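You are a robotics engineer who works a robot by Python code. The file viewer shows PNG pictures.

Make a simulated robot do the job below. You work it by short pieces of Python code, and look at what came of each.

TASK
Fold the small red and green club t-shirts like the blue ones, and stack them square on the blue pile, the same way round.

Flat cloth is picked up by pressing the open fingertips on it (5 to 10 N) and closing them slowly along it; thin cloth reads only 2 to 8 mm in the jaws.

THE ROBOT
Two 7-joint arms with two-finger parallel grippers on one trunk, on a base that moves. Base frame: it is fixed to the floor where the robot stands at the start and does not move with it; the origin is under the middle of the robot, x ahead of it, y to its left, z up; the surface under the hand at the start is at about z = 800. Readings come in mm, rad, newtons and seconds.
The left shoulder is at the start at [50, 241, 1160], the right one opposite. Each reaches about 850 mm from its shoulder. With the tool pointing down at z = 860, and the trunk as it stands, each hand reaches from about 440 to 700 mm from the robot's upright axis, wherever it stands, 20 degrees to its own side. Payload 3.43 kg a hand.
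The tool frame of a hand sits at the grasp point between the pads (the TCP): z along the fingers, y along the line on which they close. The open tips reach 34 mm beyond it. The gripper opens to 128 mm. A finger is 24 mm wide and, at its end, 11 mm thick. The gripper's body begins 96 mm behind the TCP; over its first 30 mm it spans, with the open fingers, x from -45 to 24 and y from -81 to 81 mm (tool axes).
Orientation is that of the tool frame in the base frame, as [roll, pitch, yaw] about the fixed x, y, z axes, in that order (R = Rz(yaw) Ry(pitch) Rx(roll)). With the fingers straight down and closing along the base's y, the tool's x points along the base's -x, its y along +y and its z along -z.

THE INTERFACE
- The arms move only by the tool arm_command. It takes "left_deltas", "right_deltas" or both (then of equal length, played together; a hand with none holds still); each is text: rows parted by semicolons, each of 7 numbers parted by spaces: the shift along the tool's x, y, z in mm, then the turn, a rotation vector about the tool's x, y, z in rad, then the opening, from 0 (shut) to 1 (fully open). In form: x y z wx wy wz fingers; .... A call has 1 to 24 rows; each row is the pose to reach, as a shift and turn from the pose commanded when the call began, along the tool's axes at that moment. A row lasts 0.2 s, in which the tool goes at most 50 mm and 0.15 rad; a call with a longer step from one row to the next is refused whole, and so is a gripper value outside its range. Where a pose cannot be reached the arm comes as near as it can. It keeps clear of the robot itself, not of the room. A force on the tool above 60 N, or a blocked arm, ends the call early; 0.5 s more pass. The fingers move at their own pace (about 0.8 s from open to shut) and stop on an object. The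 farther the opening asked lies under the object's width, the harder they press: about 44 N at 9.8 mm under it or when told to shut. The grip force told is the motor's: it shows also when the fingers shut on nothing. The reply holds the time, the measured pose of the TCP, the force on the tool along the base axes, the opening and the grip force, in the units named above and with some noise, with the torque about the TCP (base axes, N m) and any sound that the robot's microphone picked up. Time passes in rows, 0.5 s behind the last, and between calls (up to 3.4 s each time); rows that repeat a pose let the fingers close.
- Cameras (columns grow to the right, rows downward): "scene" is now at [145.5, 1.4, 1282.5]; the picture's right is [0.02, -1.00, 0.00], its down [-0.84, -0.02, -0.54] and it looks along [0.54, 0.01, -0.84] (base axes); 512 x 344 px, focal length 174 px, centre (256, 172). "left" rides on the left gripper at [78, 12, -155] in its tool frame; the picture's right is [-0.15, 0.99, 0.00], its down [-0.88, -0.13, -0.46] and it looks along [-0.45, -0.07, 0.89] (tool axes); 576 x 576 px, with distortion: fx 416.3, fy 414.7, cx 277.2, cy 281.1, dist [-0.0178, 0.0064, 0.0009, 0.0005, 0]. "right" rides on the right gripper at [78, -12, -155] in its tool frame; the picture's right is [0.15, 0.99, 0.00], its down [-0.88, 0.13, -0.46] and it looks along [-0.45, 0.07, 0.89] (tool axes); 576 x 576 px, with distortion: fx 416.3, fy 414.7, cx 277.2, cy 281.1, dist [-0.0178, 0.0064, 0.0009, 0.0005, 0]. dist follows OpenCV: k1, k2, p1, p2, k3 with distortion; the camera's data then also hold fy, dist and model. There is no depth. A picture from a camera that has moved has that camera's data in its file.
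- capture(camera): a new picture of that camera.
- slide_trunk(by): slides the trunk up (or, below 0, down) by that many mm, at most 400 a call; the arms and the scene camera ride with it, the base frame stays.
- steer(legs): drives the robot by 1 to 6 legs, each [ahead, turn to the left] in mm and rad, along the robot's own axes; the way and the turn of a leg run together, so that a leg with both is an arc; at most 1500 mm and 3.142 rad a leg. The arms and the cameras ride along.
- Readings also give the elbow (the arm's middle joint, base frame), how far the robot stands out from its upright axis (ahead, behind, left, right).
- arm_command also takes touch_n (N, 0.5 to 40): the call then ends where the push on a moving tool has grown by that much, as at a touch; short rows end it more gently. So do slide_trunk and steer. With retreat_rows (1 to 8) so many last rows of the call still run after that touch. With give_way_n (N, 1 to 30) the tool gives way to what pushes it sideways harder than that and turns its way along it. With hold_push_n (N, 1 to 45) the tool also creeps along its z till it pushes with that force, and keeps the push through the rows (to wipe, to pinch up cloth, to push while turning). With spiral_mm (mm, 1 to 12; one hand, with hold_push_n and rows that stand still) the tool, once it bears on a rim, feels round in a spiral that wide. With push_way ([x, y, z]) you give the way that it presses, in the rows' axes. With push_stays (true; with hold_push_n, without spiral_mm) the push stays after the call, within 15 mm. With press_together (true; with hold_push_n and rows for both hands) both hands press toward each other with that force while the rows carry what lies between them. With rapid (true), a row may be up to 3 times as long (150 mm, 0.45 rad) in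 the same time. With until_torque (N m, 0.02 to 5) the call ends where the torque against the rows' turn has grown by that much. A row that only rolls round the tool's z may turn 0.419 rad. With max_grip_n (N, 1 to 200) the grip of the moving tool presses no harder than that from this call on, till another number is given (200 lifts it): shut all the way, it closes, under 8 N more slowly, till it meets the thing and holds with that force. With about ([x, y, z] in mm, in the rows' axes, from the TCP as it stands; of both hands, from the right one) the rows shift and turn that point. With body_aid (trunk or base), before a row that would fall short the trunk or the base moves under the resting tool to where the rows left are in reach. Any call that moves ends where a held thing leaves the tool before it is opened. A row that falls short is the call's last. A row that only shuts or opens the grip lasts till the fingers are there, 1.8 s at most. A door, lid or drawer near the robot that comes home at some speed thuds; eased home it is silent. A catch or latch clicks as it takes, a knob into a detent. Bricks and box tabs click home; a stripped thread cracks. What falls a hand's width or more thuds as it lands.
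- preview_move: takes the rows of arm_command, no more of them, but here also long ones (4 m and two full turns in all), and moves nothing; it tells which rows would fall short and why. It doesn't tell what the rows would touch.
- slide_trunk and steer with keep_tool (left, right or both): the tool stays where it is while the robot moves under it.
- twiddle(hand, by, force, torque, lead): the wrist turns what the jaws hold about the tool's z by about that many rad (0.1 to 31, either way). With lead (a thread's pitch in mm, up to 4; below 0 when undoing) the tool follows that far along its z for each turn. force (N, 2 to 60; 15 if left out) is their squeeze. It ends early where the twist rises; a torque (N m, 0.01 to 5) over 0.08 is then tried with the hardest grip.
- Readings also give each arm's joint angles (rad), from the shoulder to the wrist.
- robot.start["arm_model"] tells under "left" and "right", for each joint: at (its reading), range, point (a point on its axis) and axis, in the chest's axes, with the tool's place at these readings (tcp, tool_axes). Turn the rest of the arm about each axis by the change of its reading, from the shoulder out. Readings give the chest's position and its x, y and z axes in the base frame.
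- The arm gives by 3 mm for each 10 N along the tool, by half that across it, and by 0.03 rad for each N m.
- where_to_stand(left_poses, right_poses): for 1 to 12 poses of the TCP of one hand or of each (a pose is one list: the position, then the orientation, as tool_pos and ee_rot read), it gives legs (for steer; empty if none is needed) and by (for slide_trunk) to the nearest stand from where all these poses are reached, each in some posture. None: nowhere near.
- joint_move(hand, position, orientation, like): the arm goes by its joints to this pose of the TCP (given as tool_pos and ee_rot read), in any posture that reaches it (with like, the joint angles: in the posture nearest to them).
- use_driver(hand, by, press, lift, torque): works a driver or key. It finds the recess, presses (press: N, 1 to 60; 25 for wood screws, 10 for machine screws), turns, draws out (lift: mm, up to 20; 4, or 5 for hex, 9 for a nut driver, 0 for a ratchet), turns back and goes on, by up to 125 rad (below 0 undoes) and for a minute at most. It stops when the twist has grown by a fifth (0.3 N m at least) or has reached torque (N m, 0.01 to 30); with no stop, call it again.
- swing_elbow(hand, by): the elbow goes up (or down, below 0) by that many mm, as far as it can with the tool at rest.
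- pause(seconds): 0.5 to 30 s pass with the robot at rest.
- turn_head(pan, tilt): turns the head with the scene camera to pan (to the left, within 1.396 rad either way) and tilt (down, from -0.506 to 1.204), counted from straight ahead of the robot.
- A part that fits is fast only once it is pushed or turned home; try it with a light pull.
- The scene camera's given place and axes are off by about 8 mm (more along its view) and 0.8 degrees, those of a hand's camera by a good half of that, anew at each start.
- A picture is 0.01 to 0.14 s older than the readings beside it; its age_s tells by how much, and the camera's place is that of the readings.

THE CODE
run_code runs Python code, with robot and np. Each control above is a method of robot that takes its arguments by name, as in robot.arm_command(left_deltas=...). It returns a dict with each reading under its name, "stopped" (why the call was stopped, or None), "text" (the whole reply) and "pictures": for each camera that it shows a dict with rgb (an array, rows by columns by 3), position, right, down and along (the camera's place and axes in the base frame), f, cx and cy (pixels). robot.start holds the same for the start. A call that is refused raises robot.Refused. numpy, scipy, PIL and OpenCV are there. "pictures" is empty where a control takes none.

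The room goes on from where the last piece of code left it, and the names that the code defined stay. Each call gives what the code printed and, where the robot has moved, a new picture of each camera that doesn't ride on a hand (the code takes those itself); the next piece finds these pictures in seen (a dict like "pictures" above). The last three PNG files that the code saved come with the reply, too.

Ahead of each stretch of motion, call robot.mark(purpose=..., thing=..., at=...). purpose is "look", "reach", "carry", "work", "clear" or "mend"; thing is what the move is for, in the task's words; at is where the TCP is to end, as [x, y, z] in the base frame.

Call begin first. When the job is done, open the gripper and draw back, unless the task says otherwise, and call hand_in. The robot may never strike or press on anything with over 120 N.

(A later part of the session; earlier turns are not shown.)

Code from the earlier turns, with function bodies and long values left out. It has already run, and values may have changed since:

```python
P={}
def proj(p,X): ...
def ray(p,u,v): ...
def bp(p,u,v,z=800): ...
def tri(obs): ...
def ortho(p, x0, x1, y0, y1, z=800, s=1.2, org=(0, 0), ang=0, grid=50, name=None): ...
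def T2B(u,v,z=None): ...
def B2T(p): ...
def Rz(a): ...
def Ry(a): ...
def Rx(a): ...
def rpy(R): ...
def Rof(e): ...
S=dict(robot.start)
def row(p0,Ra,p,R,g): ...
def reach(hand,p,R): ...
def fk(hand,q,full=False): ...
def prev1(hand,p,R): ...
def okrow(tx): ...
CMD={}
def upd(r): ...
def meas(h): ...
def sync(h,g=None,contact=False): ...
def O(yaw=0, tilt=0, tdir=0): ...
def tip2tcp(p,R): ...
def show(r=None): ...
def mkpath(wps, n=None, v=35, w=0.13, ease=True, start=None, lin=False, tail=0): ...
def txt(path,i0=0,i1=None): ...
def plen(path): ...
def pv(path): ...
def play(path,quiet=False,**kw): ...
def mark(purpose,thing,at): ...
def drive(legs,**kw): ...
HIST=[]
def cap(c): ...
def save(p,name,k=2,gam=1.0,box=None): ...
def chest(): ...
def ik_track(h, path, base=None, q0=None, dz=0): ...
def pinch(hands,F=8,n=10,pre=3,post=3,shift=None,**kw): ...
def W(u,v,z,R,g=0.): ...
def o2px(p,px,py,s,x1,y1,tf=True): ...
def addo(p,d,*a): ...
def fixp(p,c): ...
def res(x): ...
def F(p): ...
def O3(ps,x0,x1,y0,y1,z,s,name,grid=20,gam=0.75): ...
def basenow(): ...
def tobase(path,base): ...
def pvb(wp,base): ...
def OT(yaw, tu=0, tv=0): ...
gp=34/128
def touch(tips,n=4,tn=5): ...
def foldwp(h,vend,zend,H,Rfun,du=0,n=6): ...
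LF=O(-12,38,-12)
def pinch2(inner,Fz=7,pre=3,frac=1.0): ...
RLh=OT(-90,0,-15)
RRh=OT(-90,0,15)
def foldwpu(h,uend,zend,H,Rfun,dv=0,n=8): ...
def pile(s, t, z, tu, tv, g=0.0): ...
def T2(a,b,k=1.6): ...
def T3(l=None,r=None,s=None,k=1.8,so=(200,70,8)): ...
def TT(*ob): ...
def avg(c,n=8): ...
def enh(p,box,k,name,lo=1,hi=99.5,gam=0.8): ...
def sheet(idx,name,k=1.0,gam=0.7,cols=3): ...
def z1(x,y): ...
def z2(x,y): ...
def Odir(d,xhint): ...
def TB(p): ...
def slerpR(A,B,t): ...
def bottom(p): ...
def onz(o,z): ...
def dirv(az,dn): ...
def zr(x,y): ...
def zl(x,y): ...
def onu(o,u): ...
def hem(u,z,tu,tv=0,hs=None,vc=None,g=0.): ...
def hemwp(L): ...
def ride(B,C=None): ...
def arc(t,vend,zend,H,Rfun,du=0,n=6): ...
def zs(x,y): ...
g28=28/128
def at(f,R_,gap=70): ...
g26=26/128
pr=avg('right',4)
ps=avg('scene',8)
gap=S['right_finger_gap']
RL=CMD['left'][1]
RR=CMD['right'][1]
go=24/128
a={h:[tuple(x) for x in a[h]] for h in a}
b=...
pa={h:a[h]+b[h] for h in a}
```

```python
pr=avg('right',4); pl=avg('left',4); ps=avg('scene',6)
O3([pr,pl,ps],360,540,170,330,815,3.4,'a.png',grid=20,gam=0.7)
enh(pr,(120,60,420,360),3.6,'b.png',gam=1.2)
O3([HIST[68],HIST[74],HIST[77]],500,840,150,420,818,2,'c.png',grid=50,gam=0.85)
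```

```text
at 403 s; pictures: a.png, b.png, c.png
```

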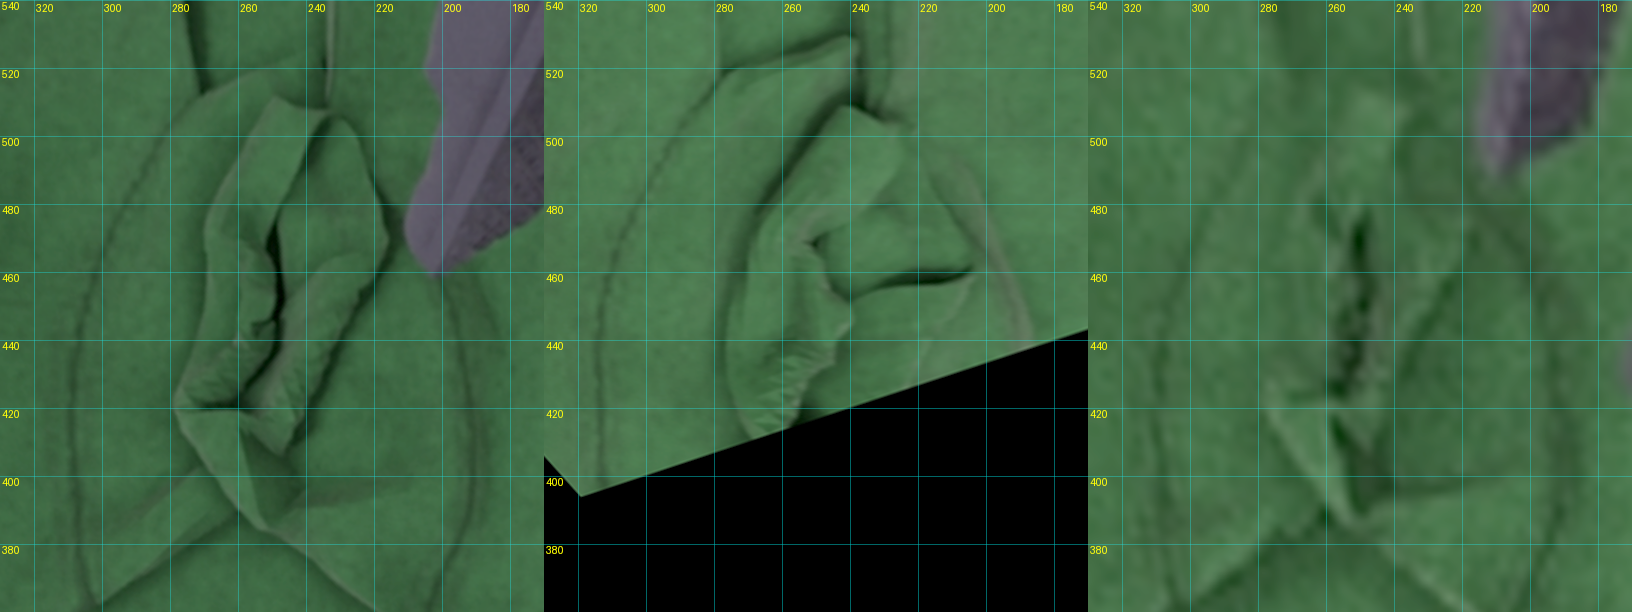

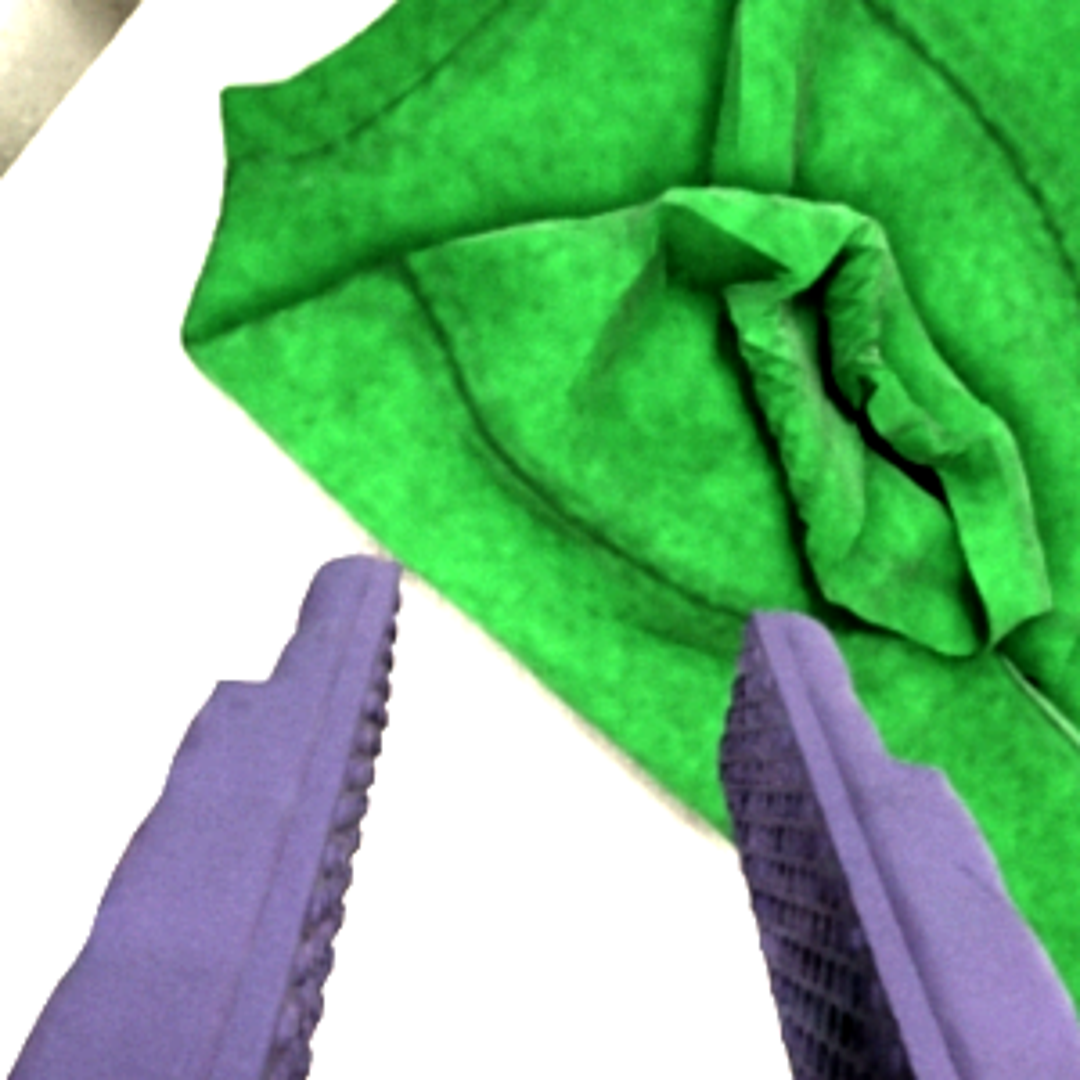

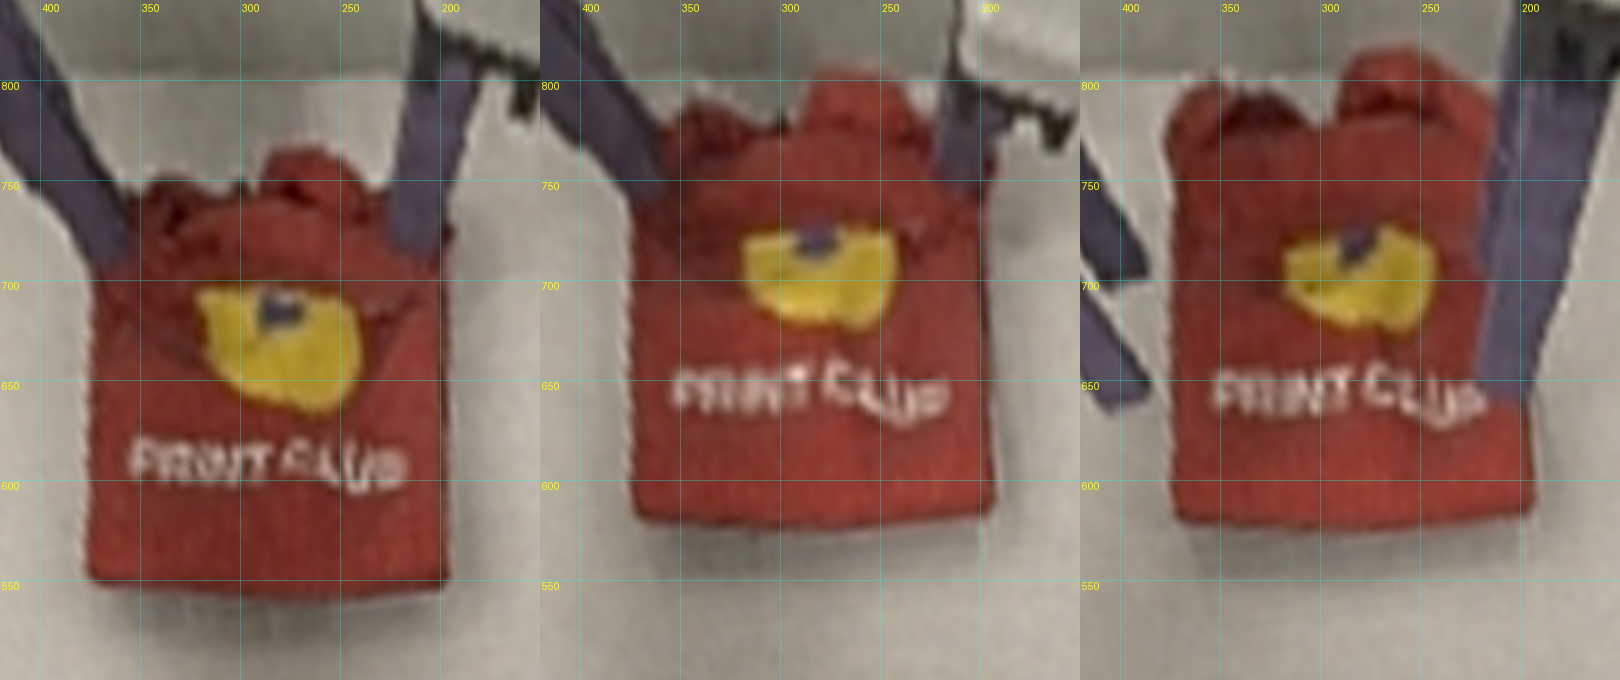

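```python
wp={'left':[W(420,360,915,OT(-78,0,-15),gp),W(362,337,860,RLh,gp),W(361,336,832,RLh,gp)],'right':[W(372,176,900,OT(-80,0,15),gp),W(358,181,860,RRh,gp),W(357,181,832,RRh,gp)]}
pa=mkpath(wp,v=35)
def arcu(t,uend,zend,H,Rfun,dv=0,n=8):
    out=[]
    for i in range(1,n+1):
        th=np.pi*i/n; f=(1-np.cos(th))/2
        out.append(W(t[0]+(uend-t[0])*f,t[1]+dv*min(1,2*i/n),t[2]+(zend-t[2])*f+H*np.sin(th),Rfun(f)))
    return out
test={'left':[tuple(a) for a in wp['left']+[W(361,336,808,RLh)]+arcu((376,336,808),748,828,148,lambda f:OT(-90,22*f,-15),3)],'right':[tuple(a) for a in wp['right']+[W(357,181,808,RRh)]+arcu((372,181,808),748,828,148,lambda f:OT(-90,22*f,15),-3)]}
if pv(test) and pv(pa):
    mark('reach','green club t-shirt, shoulder corners',tip2tcp([361,336,808],RLh))
    play(pa)
    for c in('scene','left','right'): cap(c)
    O3([P['left'],P['right']],290,470,140,380,805,3.4,'c.png',grid=20,gam=0.7); O3([P['scene']],280,840,60,420,805,2,'a.png',grid=50,gam=0.75)
```

```text
12 rows: every row is in reach
11 rows: every row is in reach
left tcp [360.6 344.4 868.5] tip [360.6 335.8 835.6] F [-1.4, 1.0, -0.6] gap 33.0 grip 0.0 q [ 1.65  1.12 -1.97  2.43  1.42 -1.09 -0.28] elb [ 266.  680. 1172.]
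right tcp [357.3 172.2 865.3] tip [357.2 181.1 832.5] F [0.0, 0.2, 1.2] gap 34.8 grip 0.0 q [ 1.51  0.42 -1.79  2.23 -1.85  1.16  0.32] elb [ 424. -178. 1145.]
t 406.7 base(T) [ 74.8 165.4] 1.1 chest z 1167.1
>> left joints allow a turn about the tool's z of: [2.618, -3.316]
>> right joints allow a turn about the tool's z of: [2.793, -3.316]
at 407 s; pictures: scene, c.png, a.png
```

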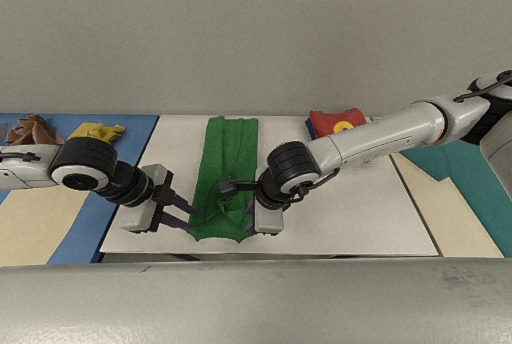

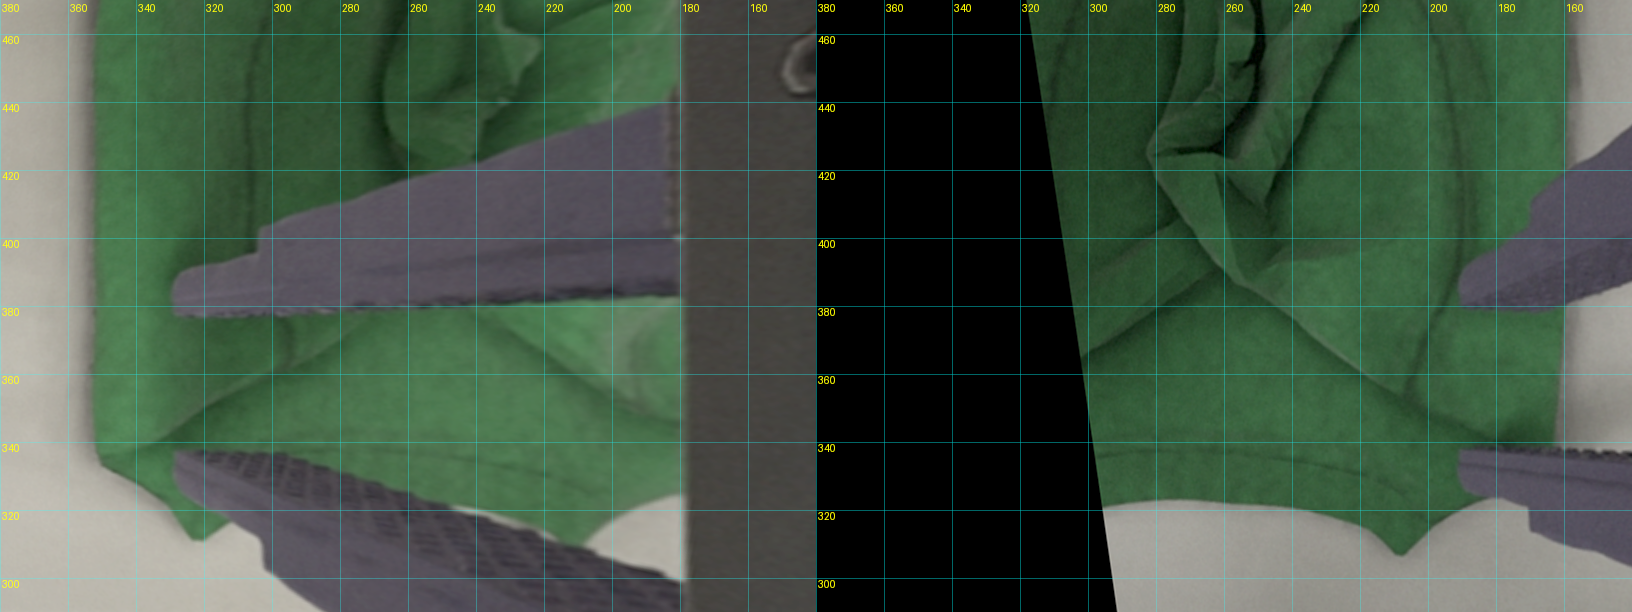

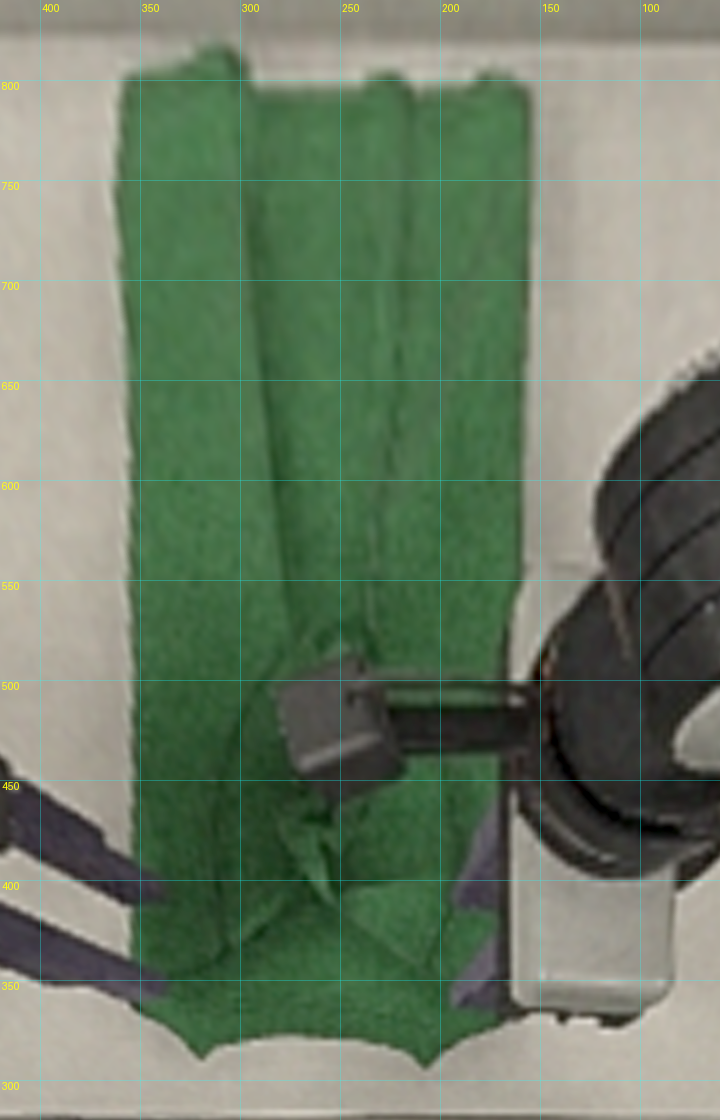

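```python
pa=mkpath({'left':[W(362,335,811,RLh,gp)],'right':[W(359,181,811,RRh,gp)]},n=4,ease=False)
play(pa,quiet=True)
r=pinch2({'left':(1,0),'right':(1,0)},pre=5,Fz=8)
for c in('scene','left','right'): cap(c)
save(P['left'],'a.png',1.6,0.7); save(P['right'],'b.png',1.6,0.65);O3([P['scene']],280,840,60,420,805,2,'c.png',grid=50,gam=0.75)
```

```text
left tcp [375.4 340.5 839.6] tip [375.3 331.7 806.7] F [-2.1, 2.1, 7.5] gap 2.0 grip 44.0 q [ 1.57  1.06 -1.98  2.34  1.36 -1.03 -0.3 ] elb [ 282.  671. 1159.]
right tcp [373.4 175.7 839.3] tip [373.2 184.7 806.5] F [-1.6, 2.2, 7.2] gap 3.2 grip 44.5 q [ 1.46  0.41 -1.83  2.15 -1.88  1.12  0.25] elb [ 422. -177. 1129.]
t 412.2 base(T) [ 74.8 165.4] 1.1 chest z 1167.2
>> left joints allow a turn about the tool's z of: [2.793, -3.316]
>> right joints allow a turn about the tool's z of: [3.316, -3.316]
at 412 s; pictures: scene, a.png, b.png, c.png
```

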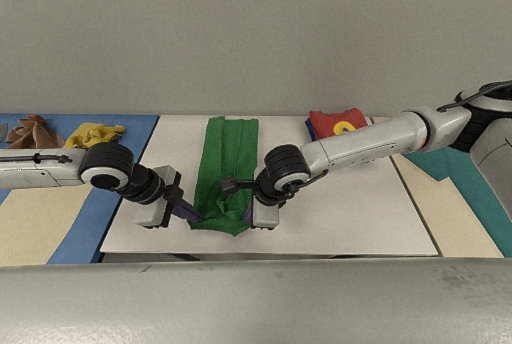

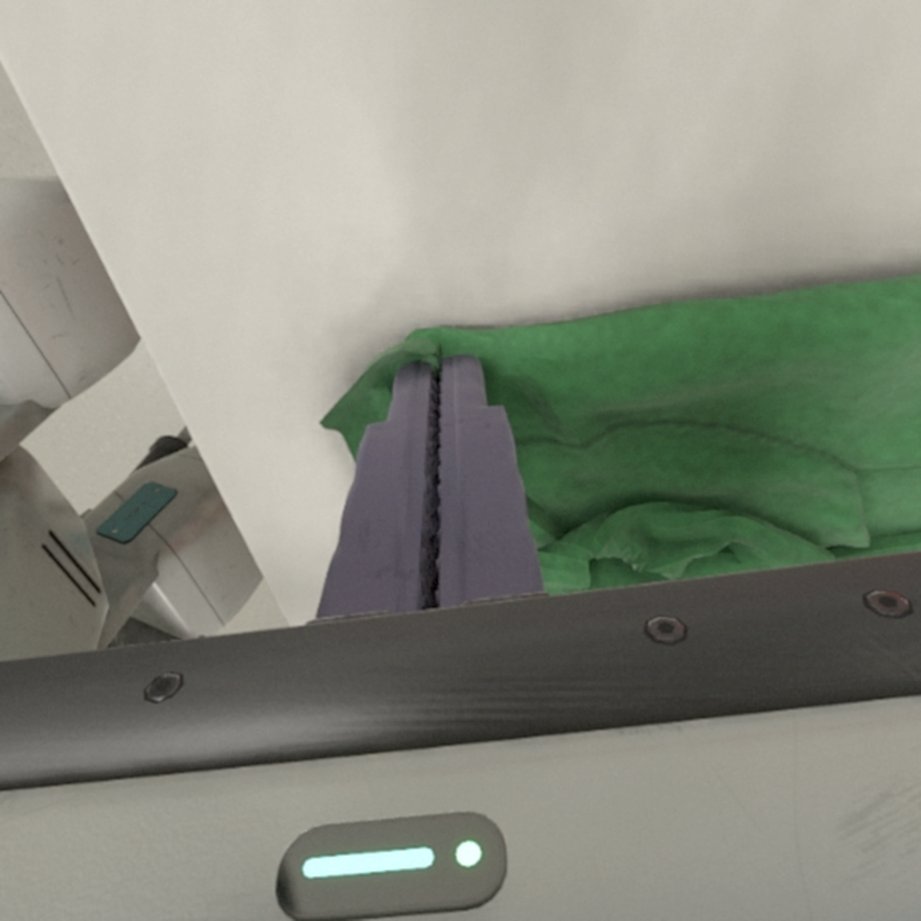

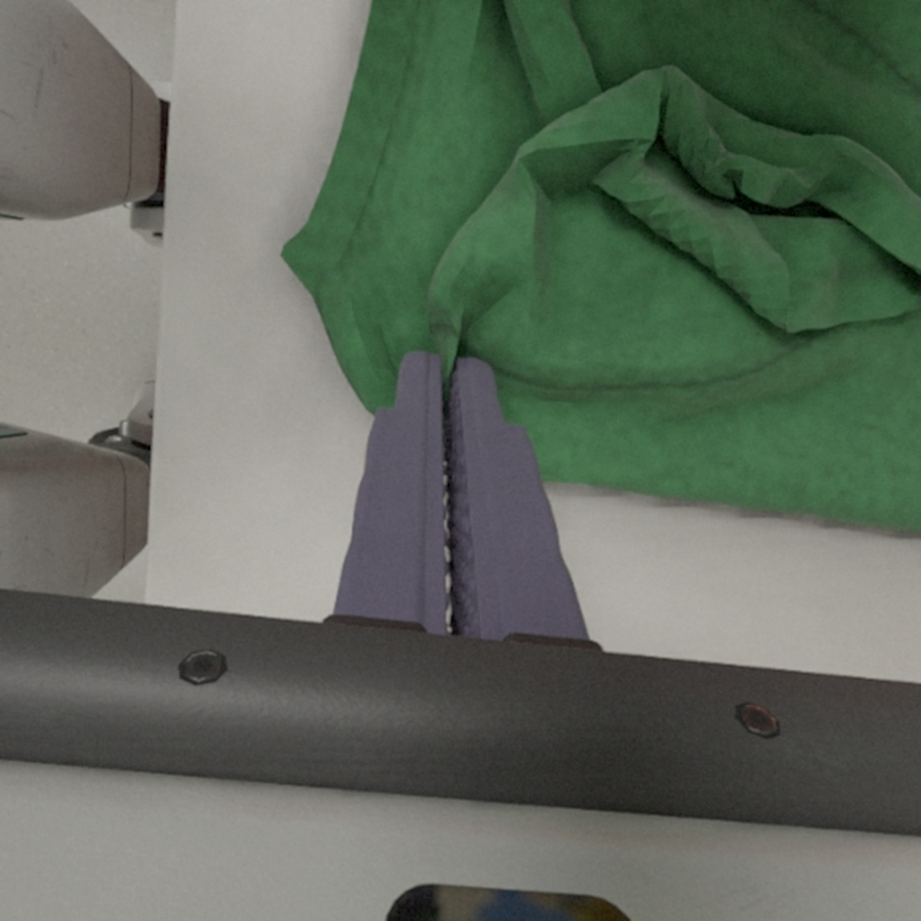

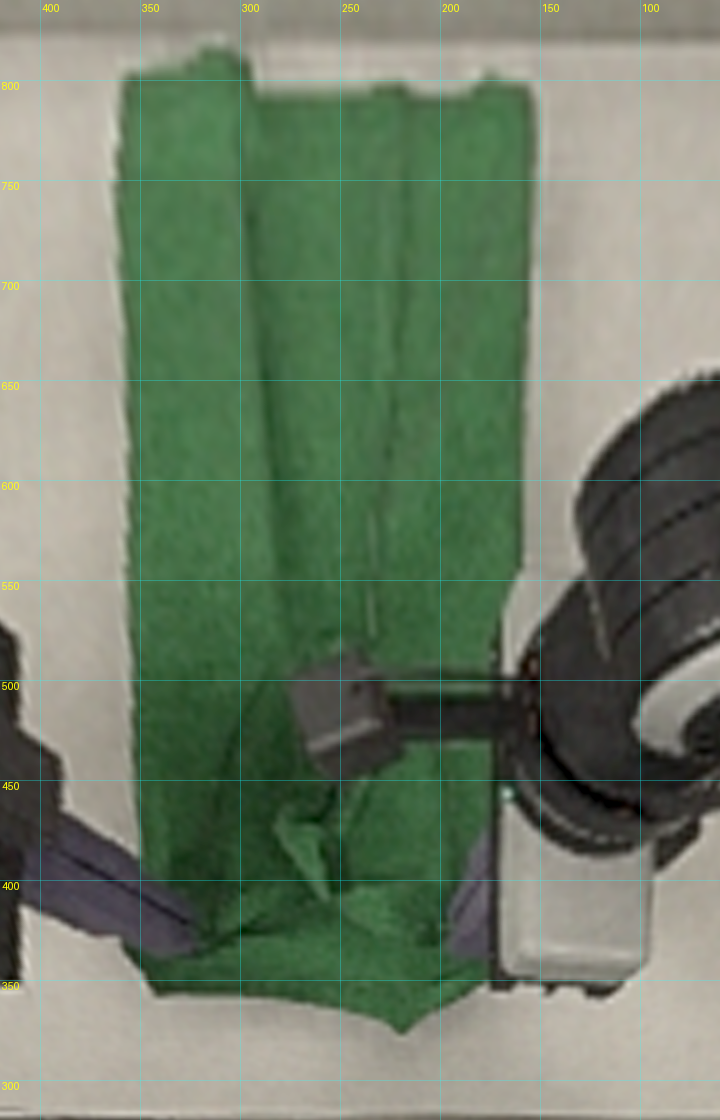

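```python
for tu in(15,20,25,30):
    wp={'left':foldwpu('left',744,830,144,lambda f:OT(-90,tu*f,-15),dv=4),'right':foldwpu('right',745,830,144,lambda f:OT(-90,tu*f,15),dv=-4)}
    pa=mkpath(wp,n=18)
    if pv(pa): break
else: pa=None
print(tu)
if pa:
    mark('work','green club t-shirt: fold it in half',wp['left'][-1][0])
    play(pa)
    for c in('scene','left','right'): cap(c)
    save(P['left'],'a.png',1.6,0.7); save(P['right'],'b.png',1.6,0.65); O3([P['scene']],500,850,100,420,818,3,'c.png',grid=50,gam=0.8)
```

```text
18 rows: every row is in reach
15
left tcp [736.2 343.4 861.1] tip [744.9 334.9 829.4] F [-0.3, 1.3, 2.3] gap 2.0 grip 43.7 q [ 1.5   0.43 -1.75  0.94  1.76 -1.01 -1.09] elb [ 408.  523. 1143.]
right tcp [736.7 172.4 860.1] tip [745.4 180.9 828.4] F [0.9, 1.0, 0.6] gap 3.2 grip 44.2 q [ 1.43  0.05 -1.62  0.74 -1.6   1.06 -0.83] elb [ 438.  -66. 1124.]
t 416.3 base(T) [ 74.8 165.4] 1.1 chest z 1167.7
>> left joints allow a turn about the tool's z of: [1.92, -4.189]
>> right joints allow a turn about the tool's z of: [3.84, -2.094]
at 417 s; pictures: scene, a.png, b.png, c.png
```

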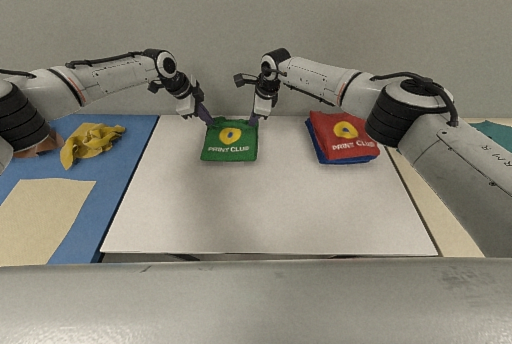

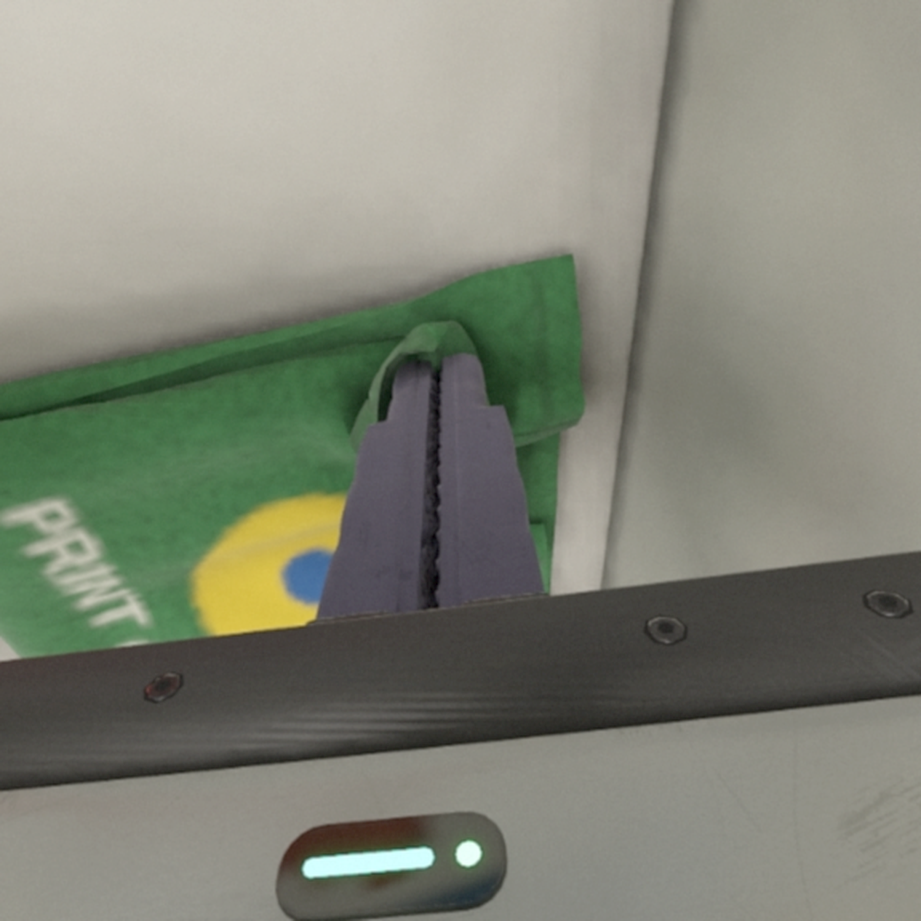

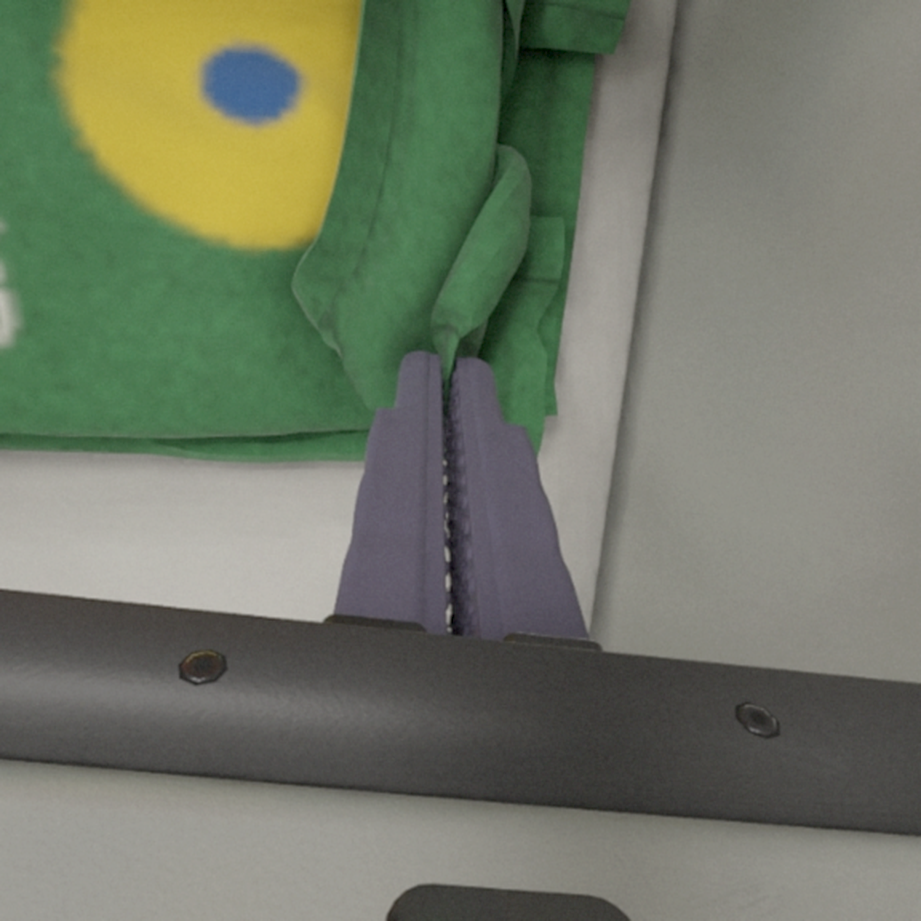

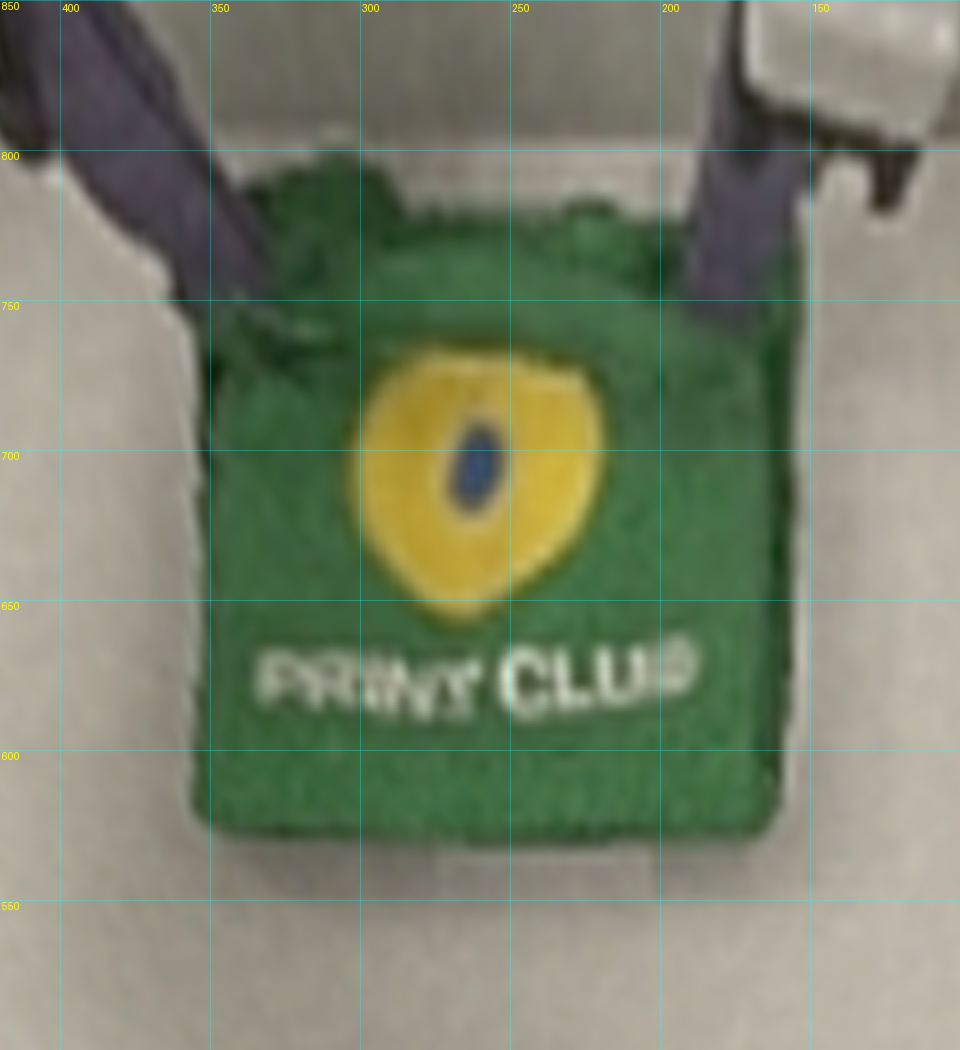

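```python
RL=CMD['left'][1]; RR=CMD['right'][1]; go=28/128; g38=38/128
a={'left':[W(745,336,832,RL,14/128),W(746,336,834,RL,go),W(747,336,836,RL,go),W(749,336,839,RL,go)],'right':[W(746,181,832,RR,14/128),W(747,181,834,RR,go),W(748,181,836,RR,go),W(750,181,839,RR,go)]}
a={h:[tuple(x) for x in a[h]] for h in a}
b=mkpath({'left':[W(754,342,878,OT(-90,18,-15),go),W(680,346,915,OT(-90,10,-15),g38),W(595,336,880,RLh,g38)],
          'right':[W(755,175,878,OT(-90,18,15),go),W(680,170,915,OT(-90,10,15),g38),W(595,180,880,RRh,g38)]},start={h:a[h][-1] for h in a},v=30)
pa={h:a[h]+b[h] for h in a}
if pv(pa):
    mark('reach','green club t-shirt, crease',tip2tcp([597,328,812],RLh))
    play(pa)
    for c in('scene','left','right'): cap(c)
    O3([P['left'],P['right']],530,830,130,390,810,3,'a.png',grid=20,gam=0.7); O3([HIST[78],HIST[79]],530,830,160,420,810,3,'b.png',grid=20,gam=0.7); O3([P['scene']],500,850,100,420,818,2.5,'c.png',grid=50,gam=0.8)
```

```text
13 rows: every row is in reach
left tcp [594.8 345.6 912. ] tip [595.  336.8 879.2] F [-1.6, 2.7, 1.5] gap 37.4 grip 0.0 q [ 1.64  0.71 -1.75  1.5   1.83 -1.25 -0.86] elb [ 365.  598. 1180.]
right tcp [595.9 170.9 912. ] tip [595.8 179.5 879.1] F [0.3, 0.5, -0.1] gap 38.2 grip 0.1 q [ 1.54  0.3  -1.62  1.34 -1.45  1.29 -0.52] elb [ 435. -142. 1159.]
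t 420.0 base(T) [ 74.8 165.4] 1.1 chest z 1167.3
>> left joints allow a turn about the tool's z of: [2.094, -4.189]
>> right joints allow a turn about the tool's z of: [3.491, -2.443]
at 420 s; pictures: scene, a.png, b.png, c.png
```

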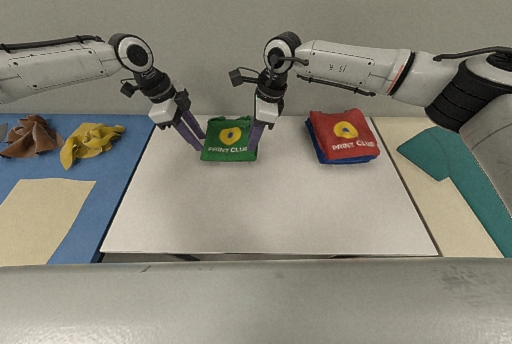

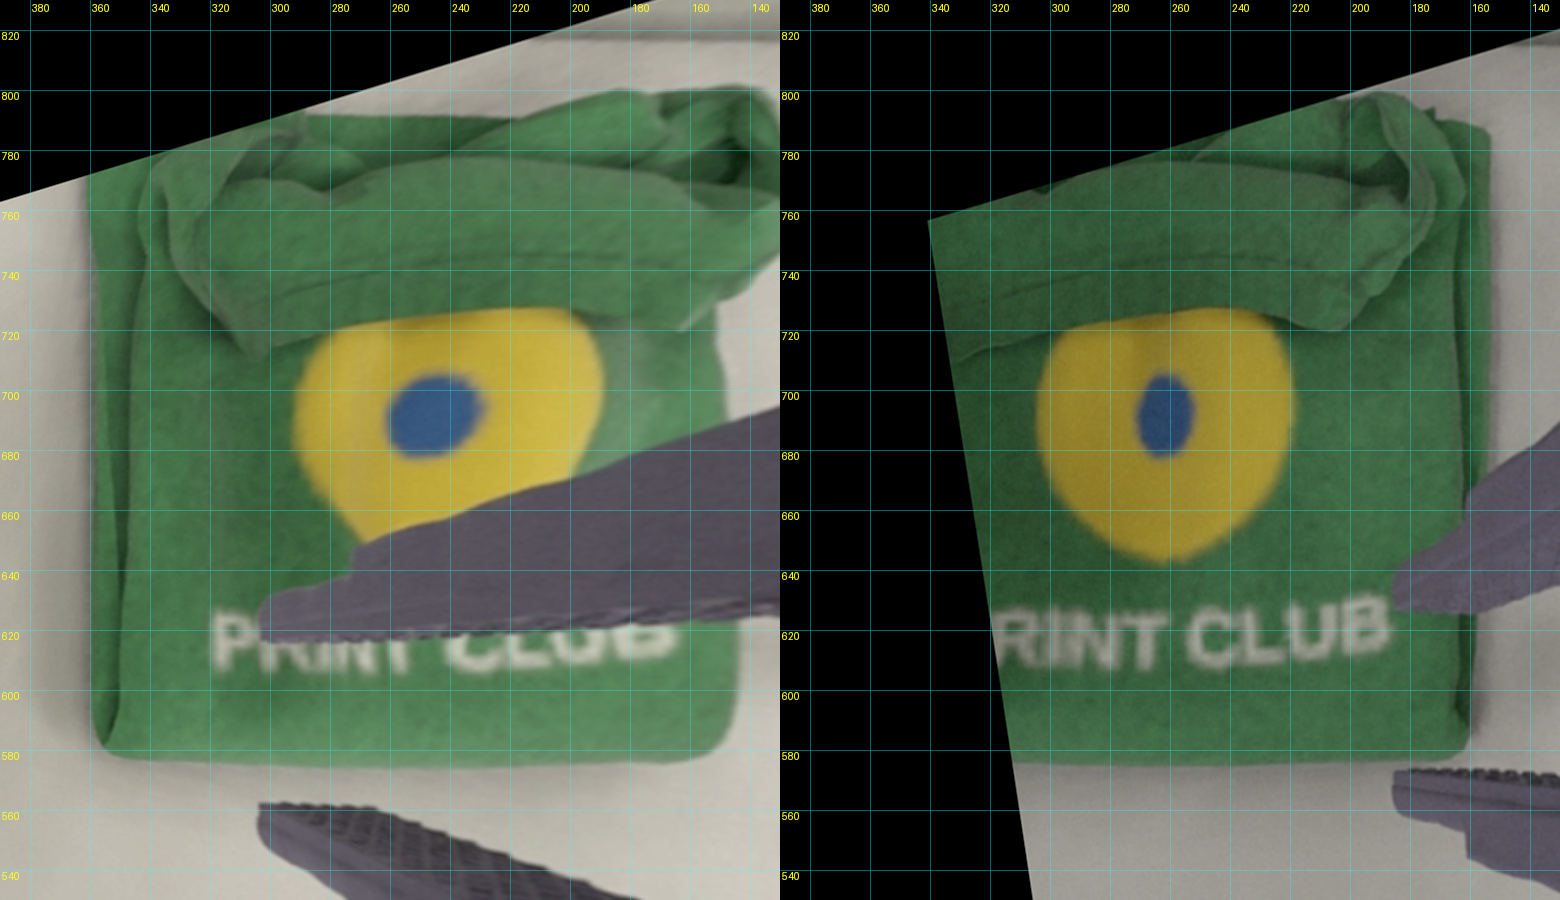

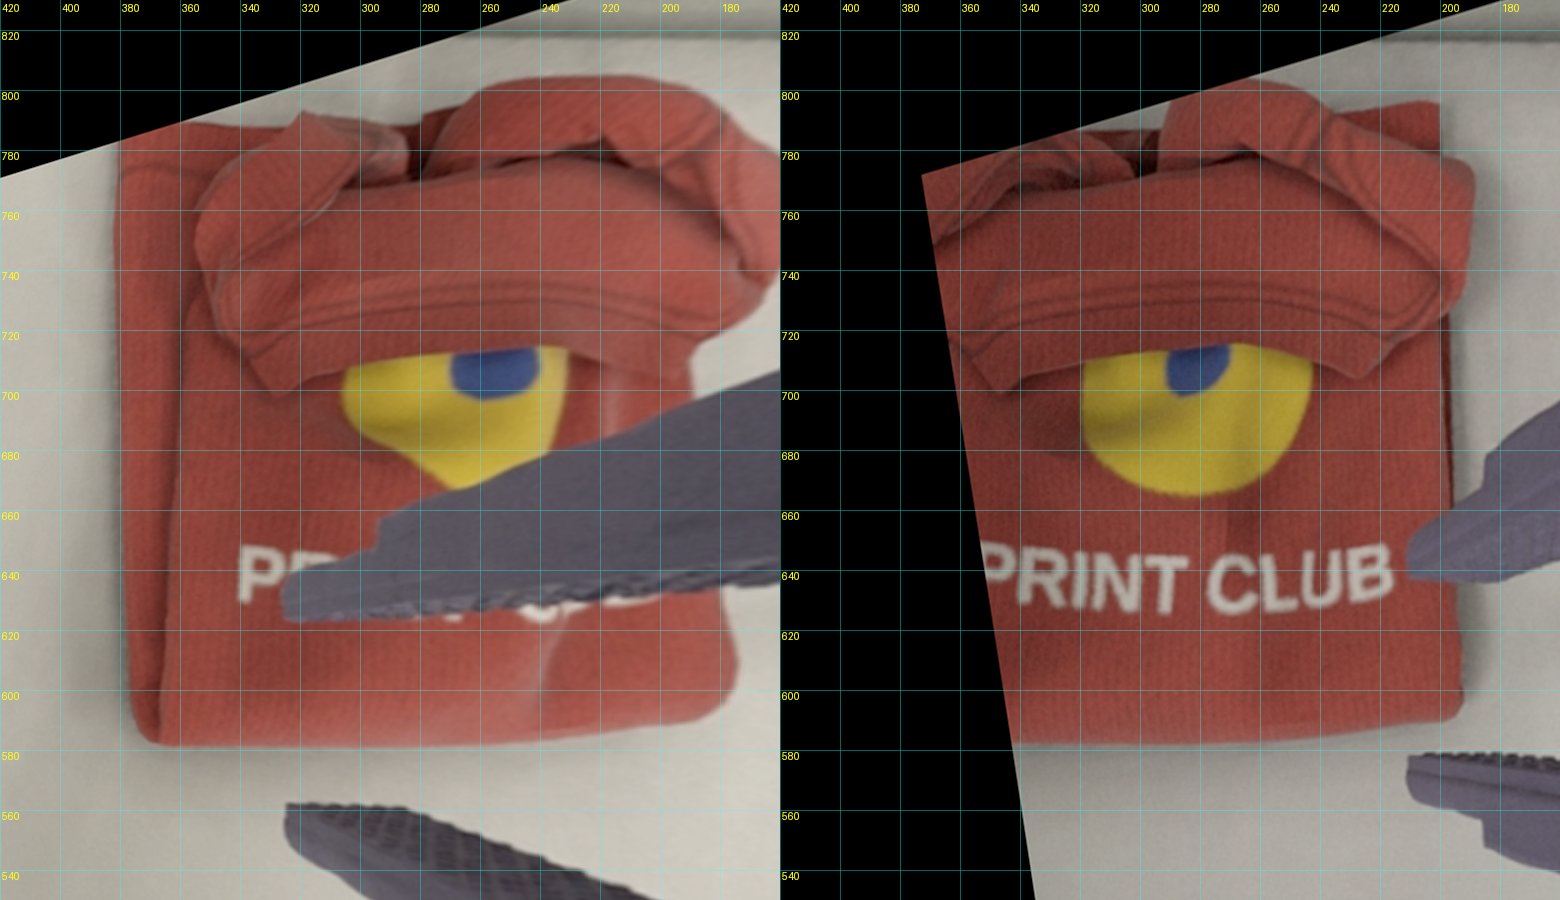

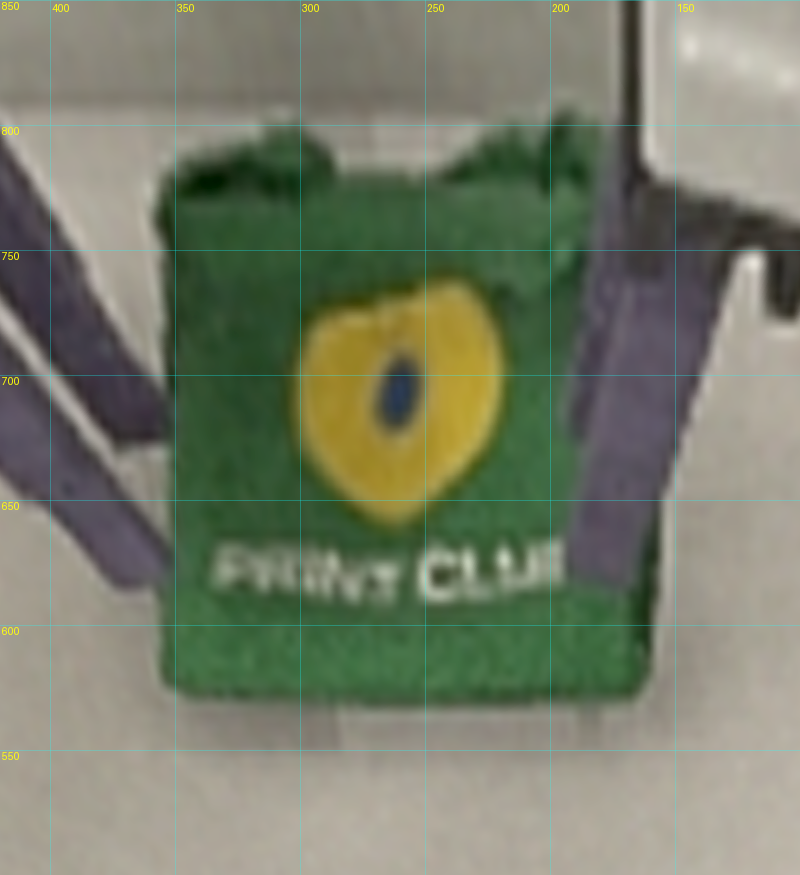

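```python
g41=41/128
pa=mkpath({'left':[W(597,333,835,RLh,g41),W(598,332,816,RLh,g41)],'right':[W(598,184,835,RRh,g41),W(599,185,816,RRh,g41)]},v=18)
if pv(pa):
    play(pa,quiet=True)
    r=pinch2({'left':(1,0),'right':(1,0)},pre=6,Fz=9,frac=0.05)
    for c in('scene','left','right'): cap(c)
    save(P['left'],'a.png',1.6,0.7); save(P['right'],'b.png',1.6,0.65); O3([P['scene']],500,850,100,420,818,2.5,'c.png',grid=50,gam=0.8)
```

```text
6 rows: every row is in reach
left tcp [599.8 338.  843.7] tip [600.2 329.3 810.8] F [-1.4, 2.6, 8.7] gap 8.4 grip 17.6 q [ 1.52  0.65 -1.8   1.43  1.76 -1.13 -0.88] elb [ 375.  584. 1149.]
right tcp [600.7 179.9 841.5] tip [600.9 188.6 808.6] F [-1.3, -2.2, 8.7] gap 7.6 grip 13.8 q [ 1.43  0.24 -1.67  1.24 -1.52  1.18 -0.57] elb [ 435. -125. 1122.]
t 430.4 base(T) [ 74.8 165.4] 1.1 chest z 1167.7
>> left joints allow a turn about the tool's z of: [2.094, -4.189]
>> right joints allow a turn about the tool's z of: [3.491, -2.443]
at 432 s; pictures: scene, a.png, b.png, c.png
```

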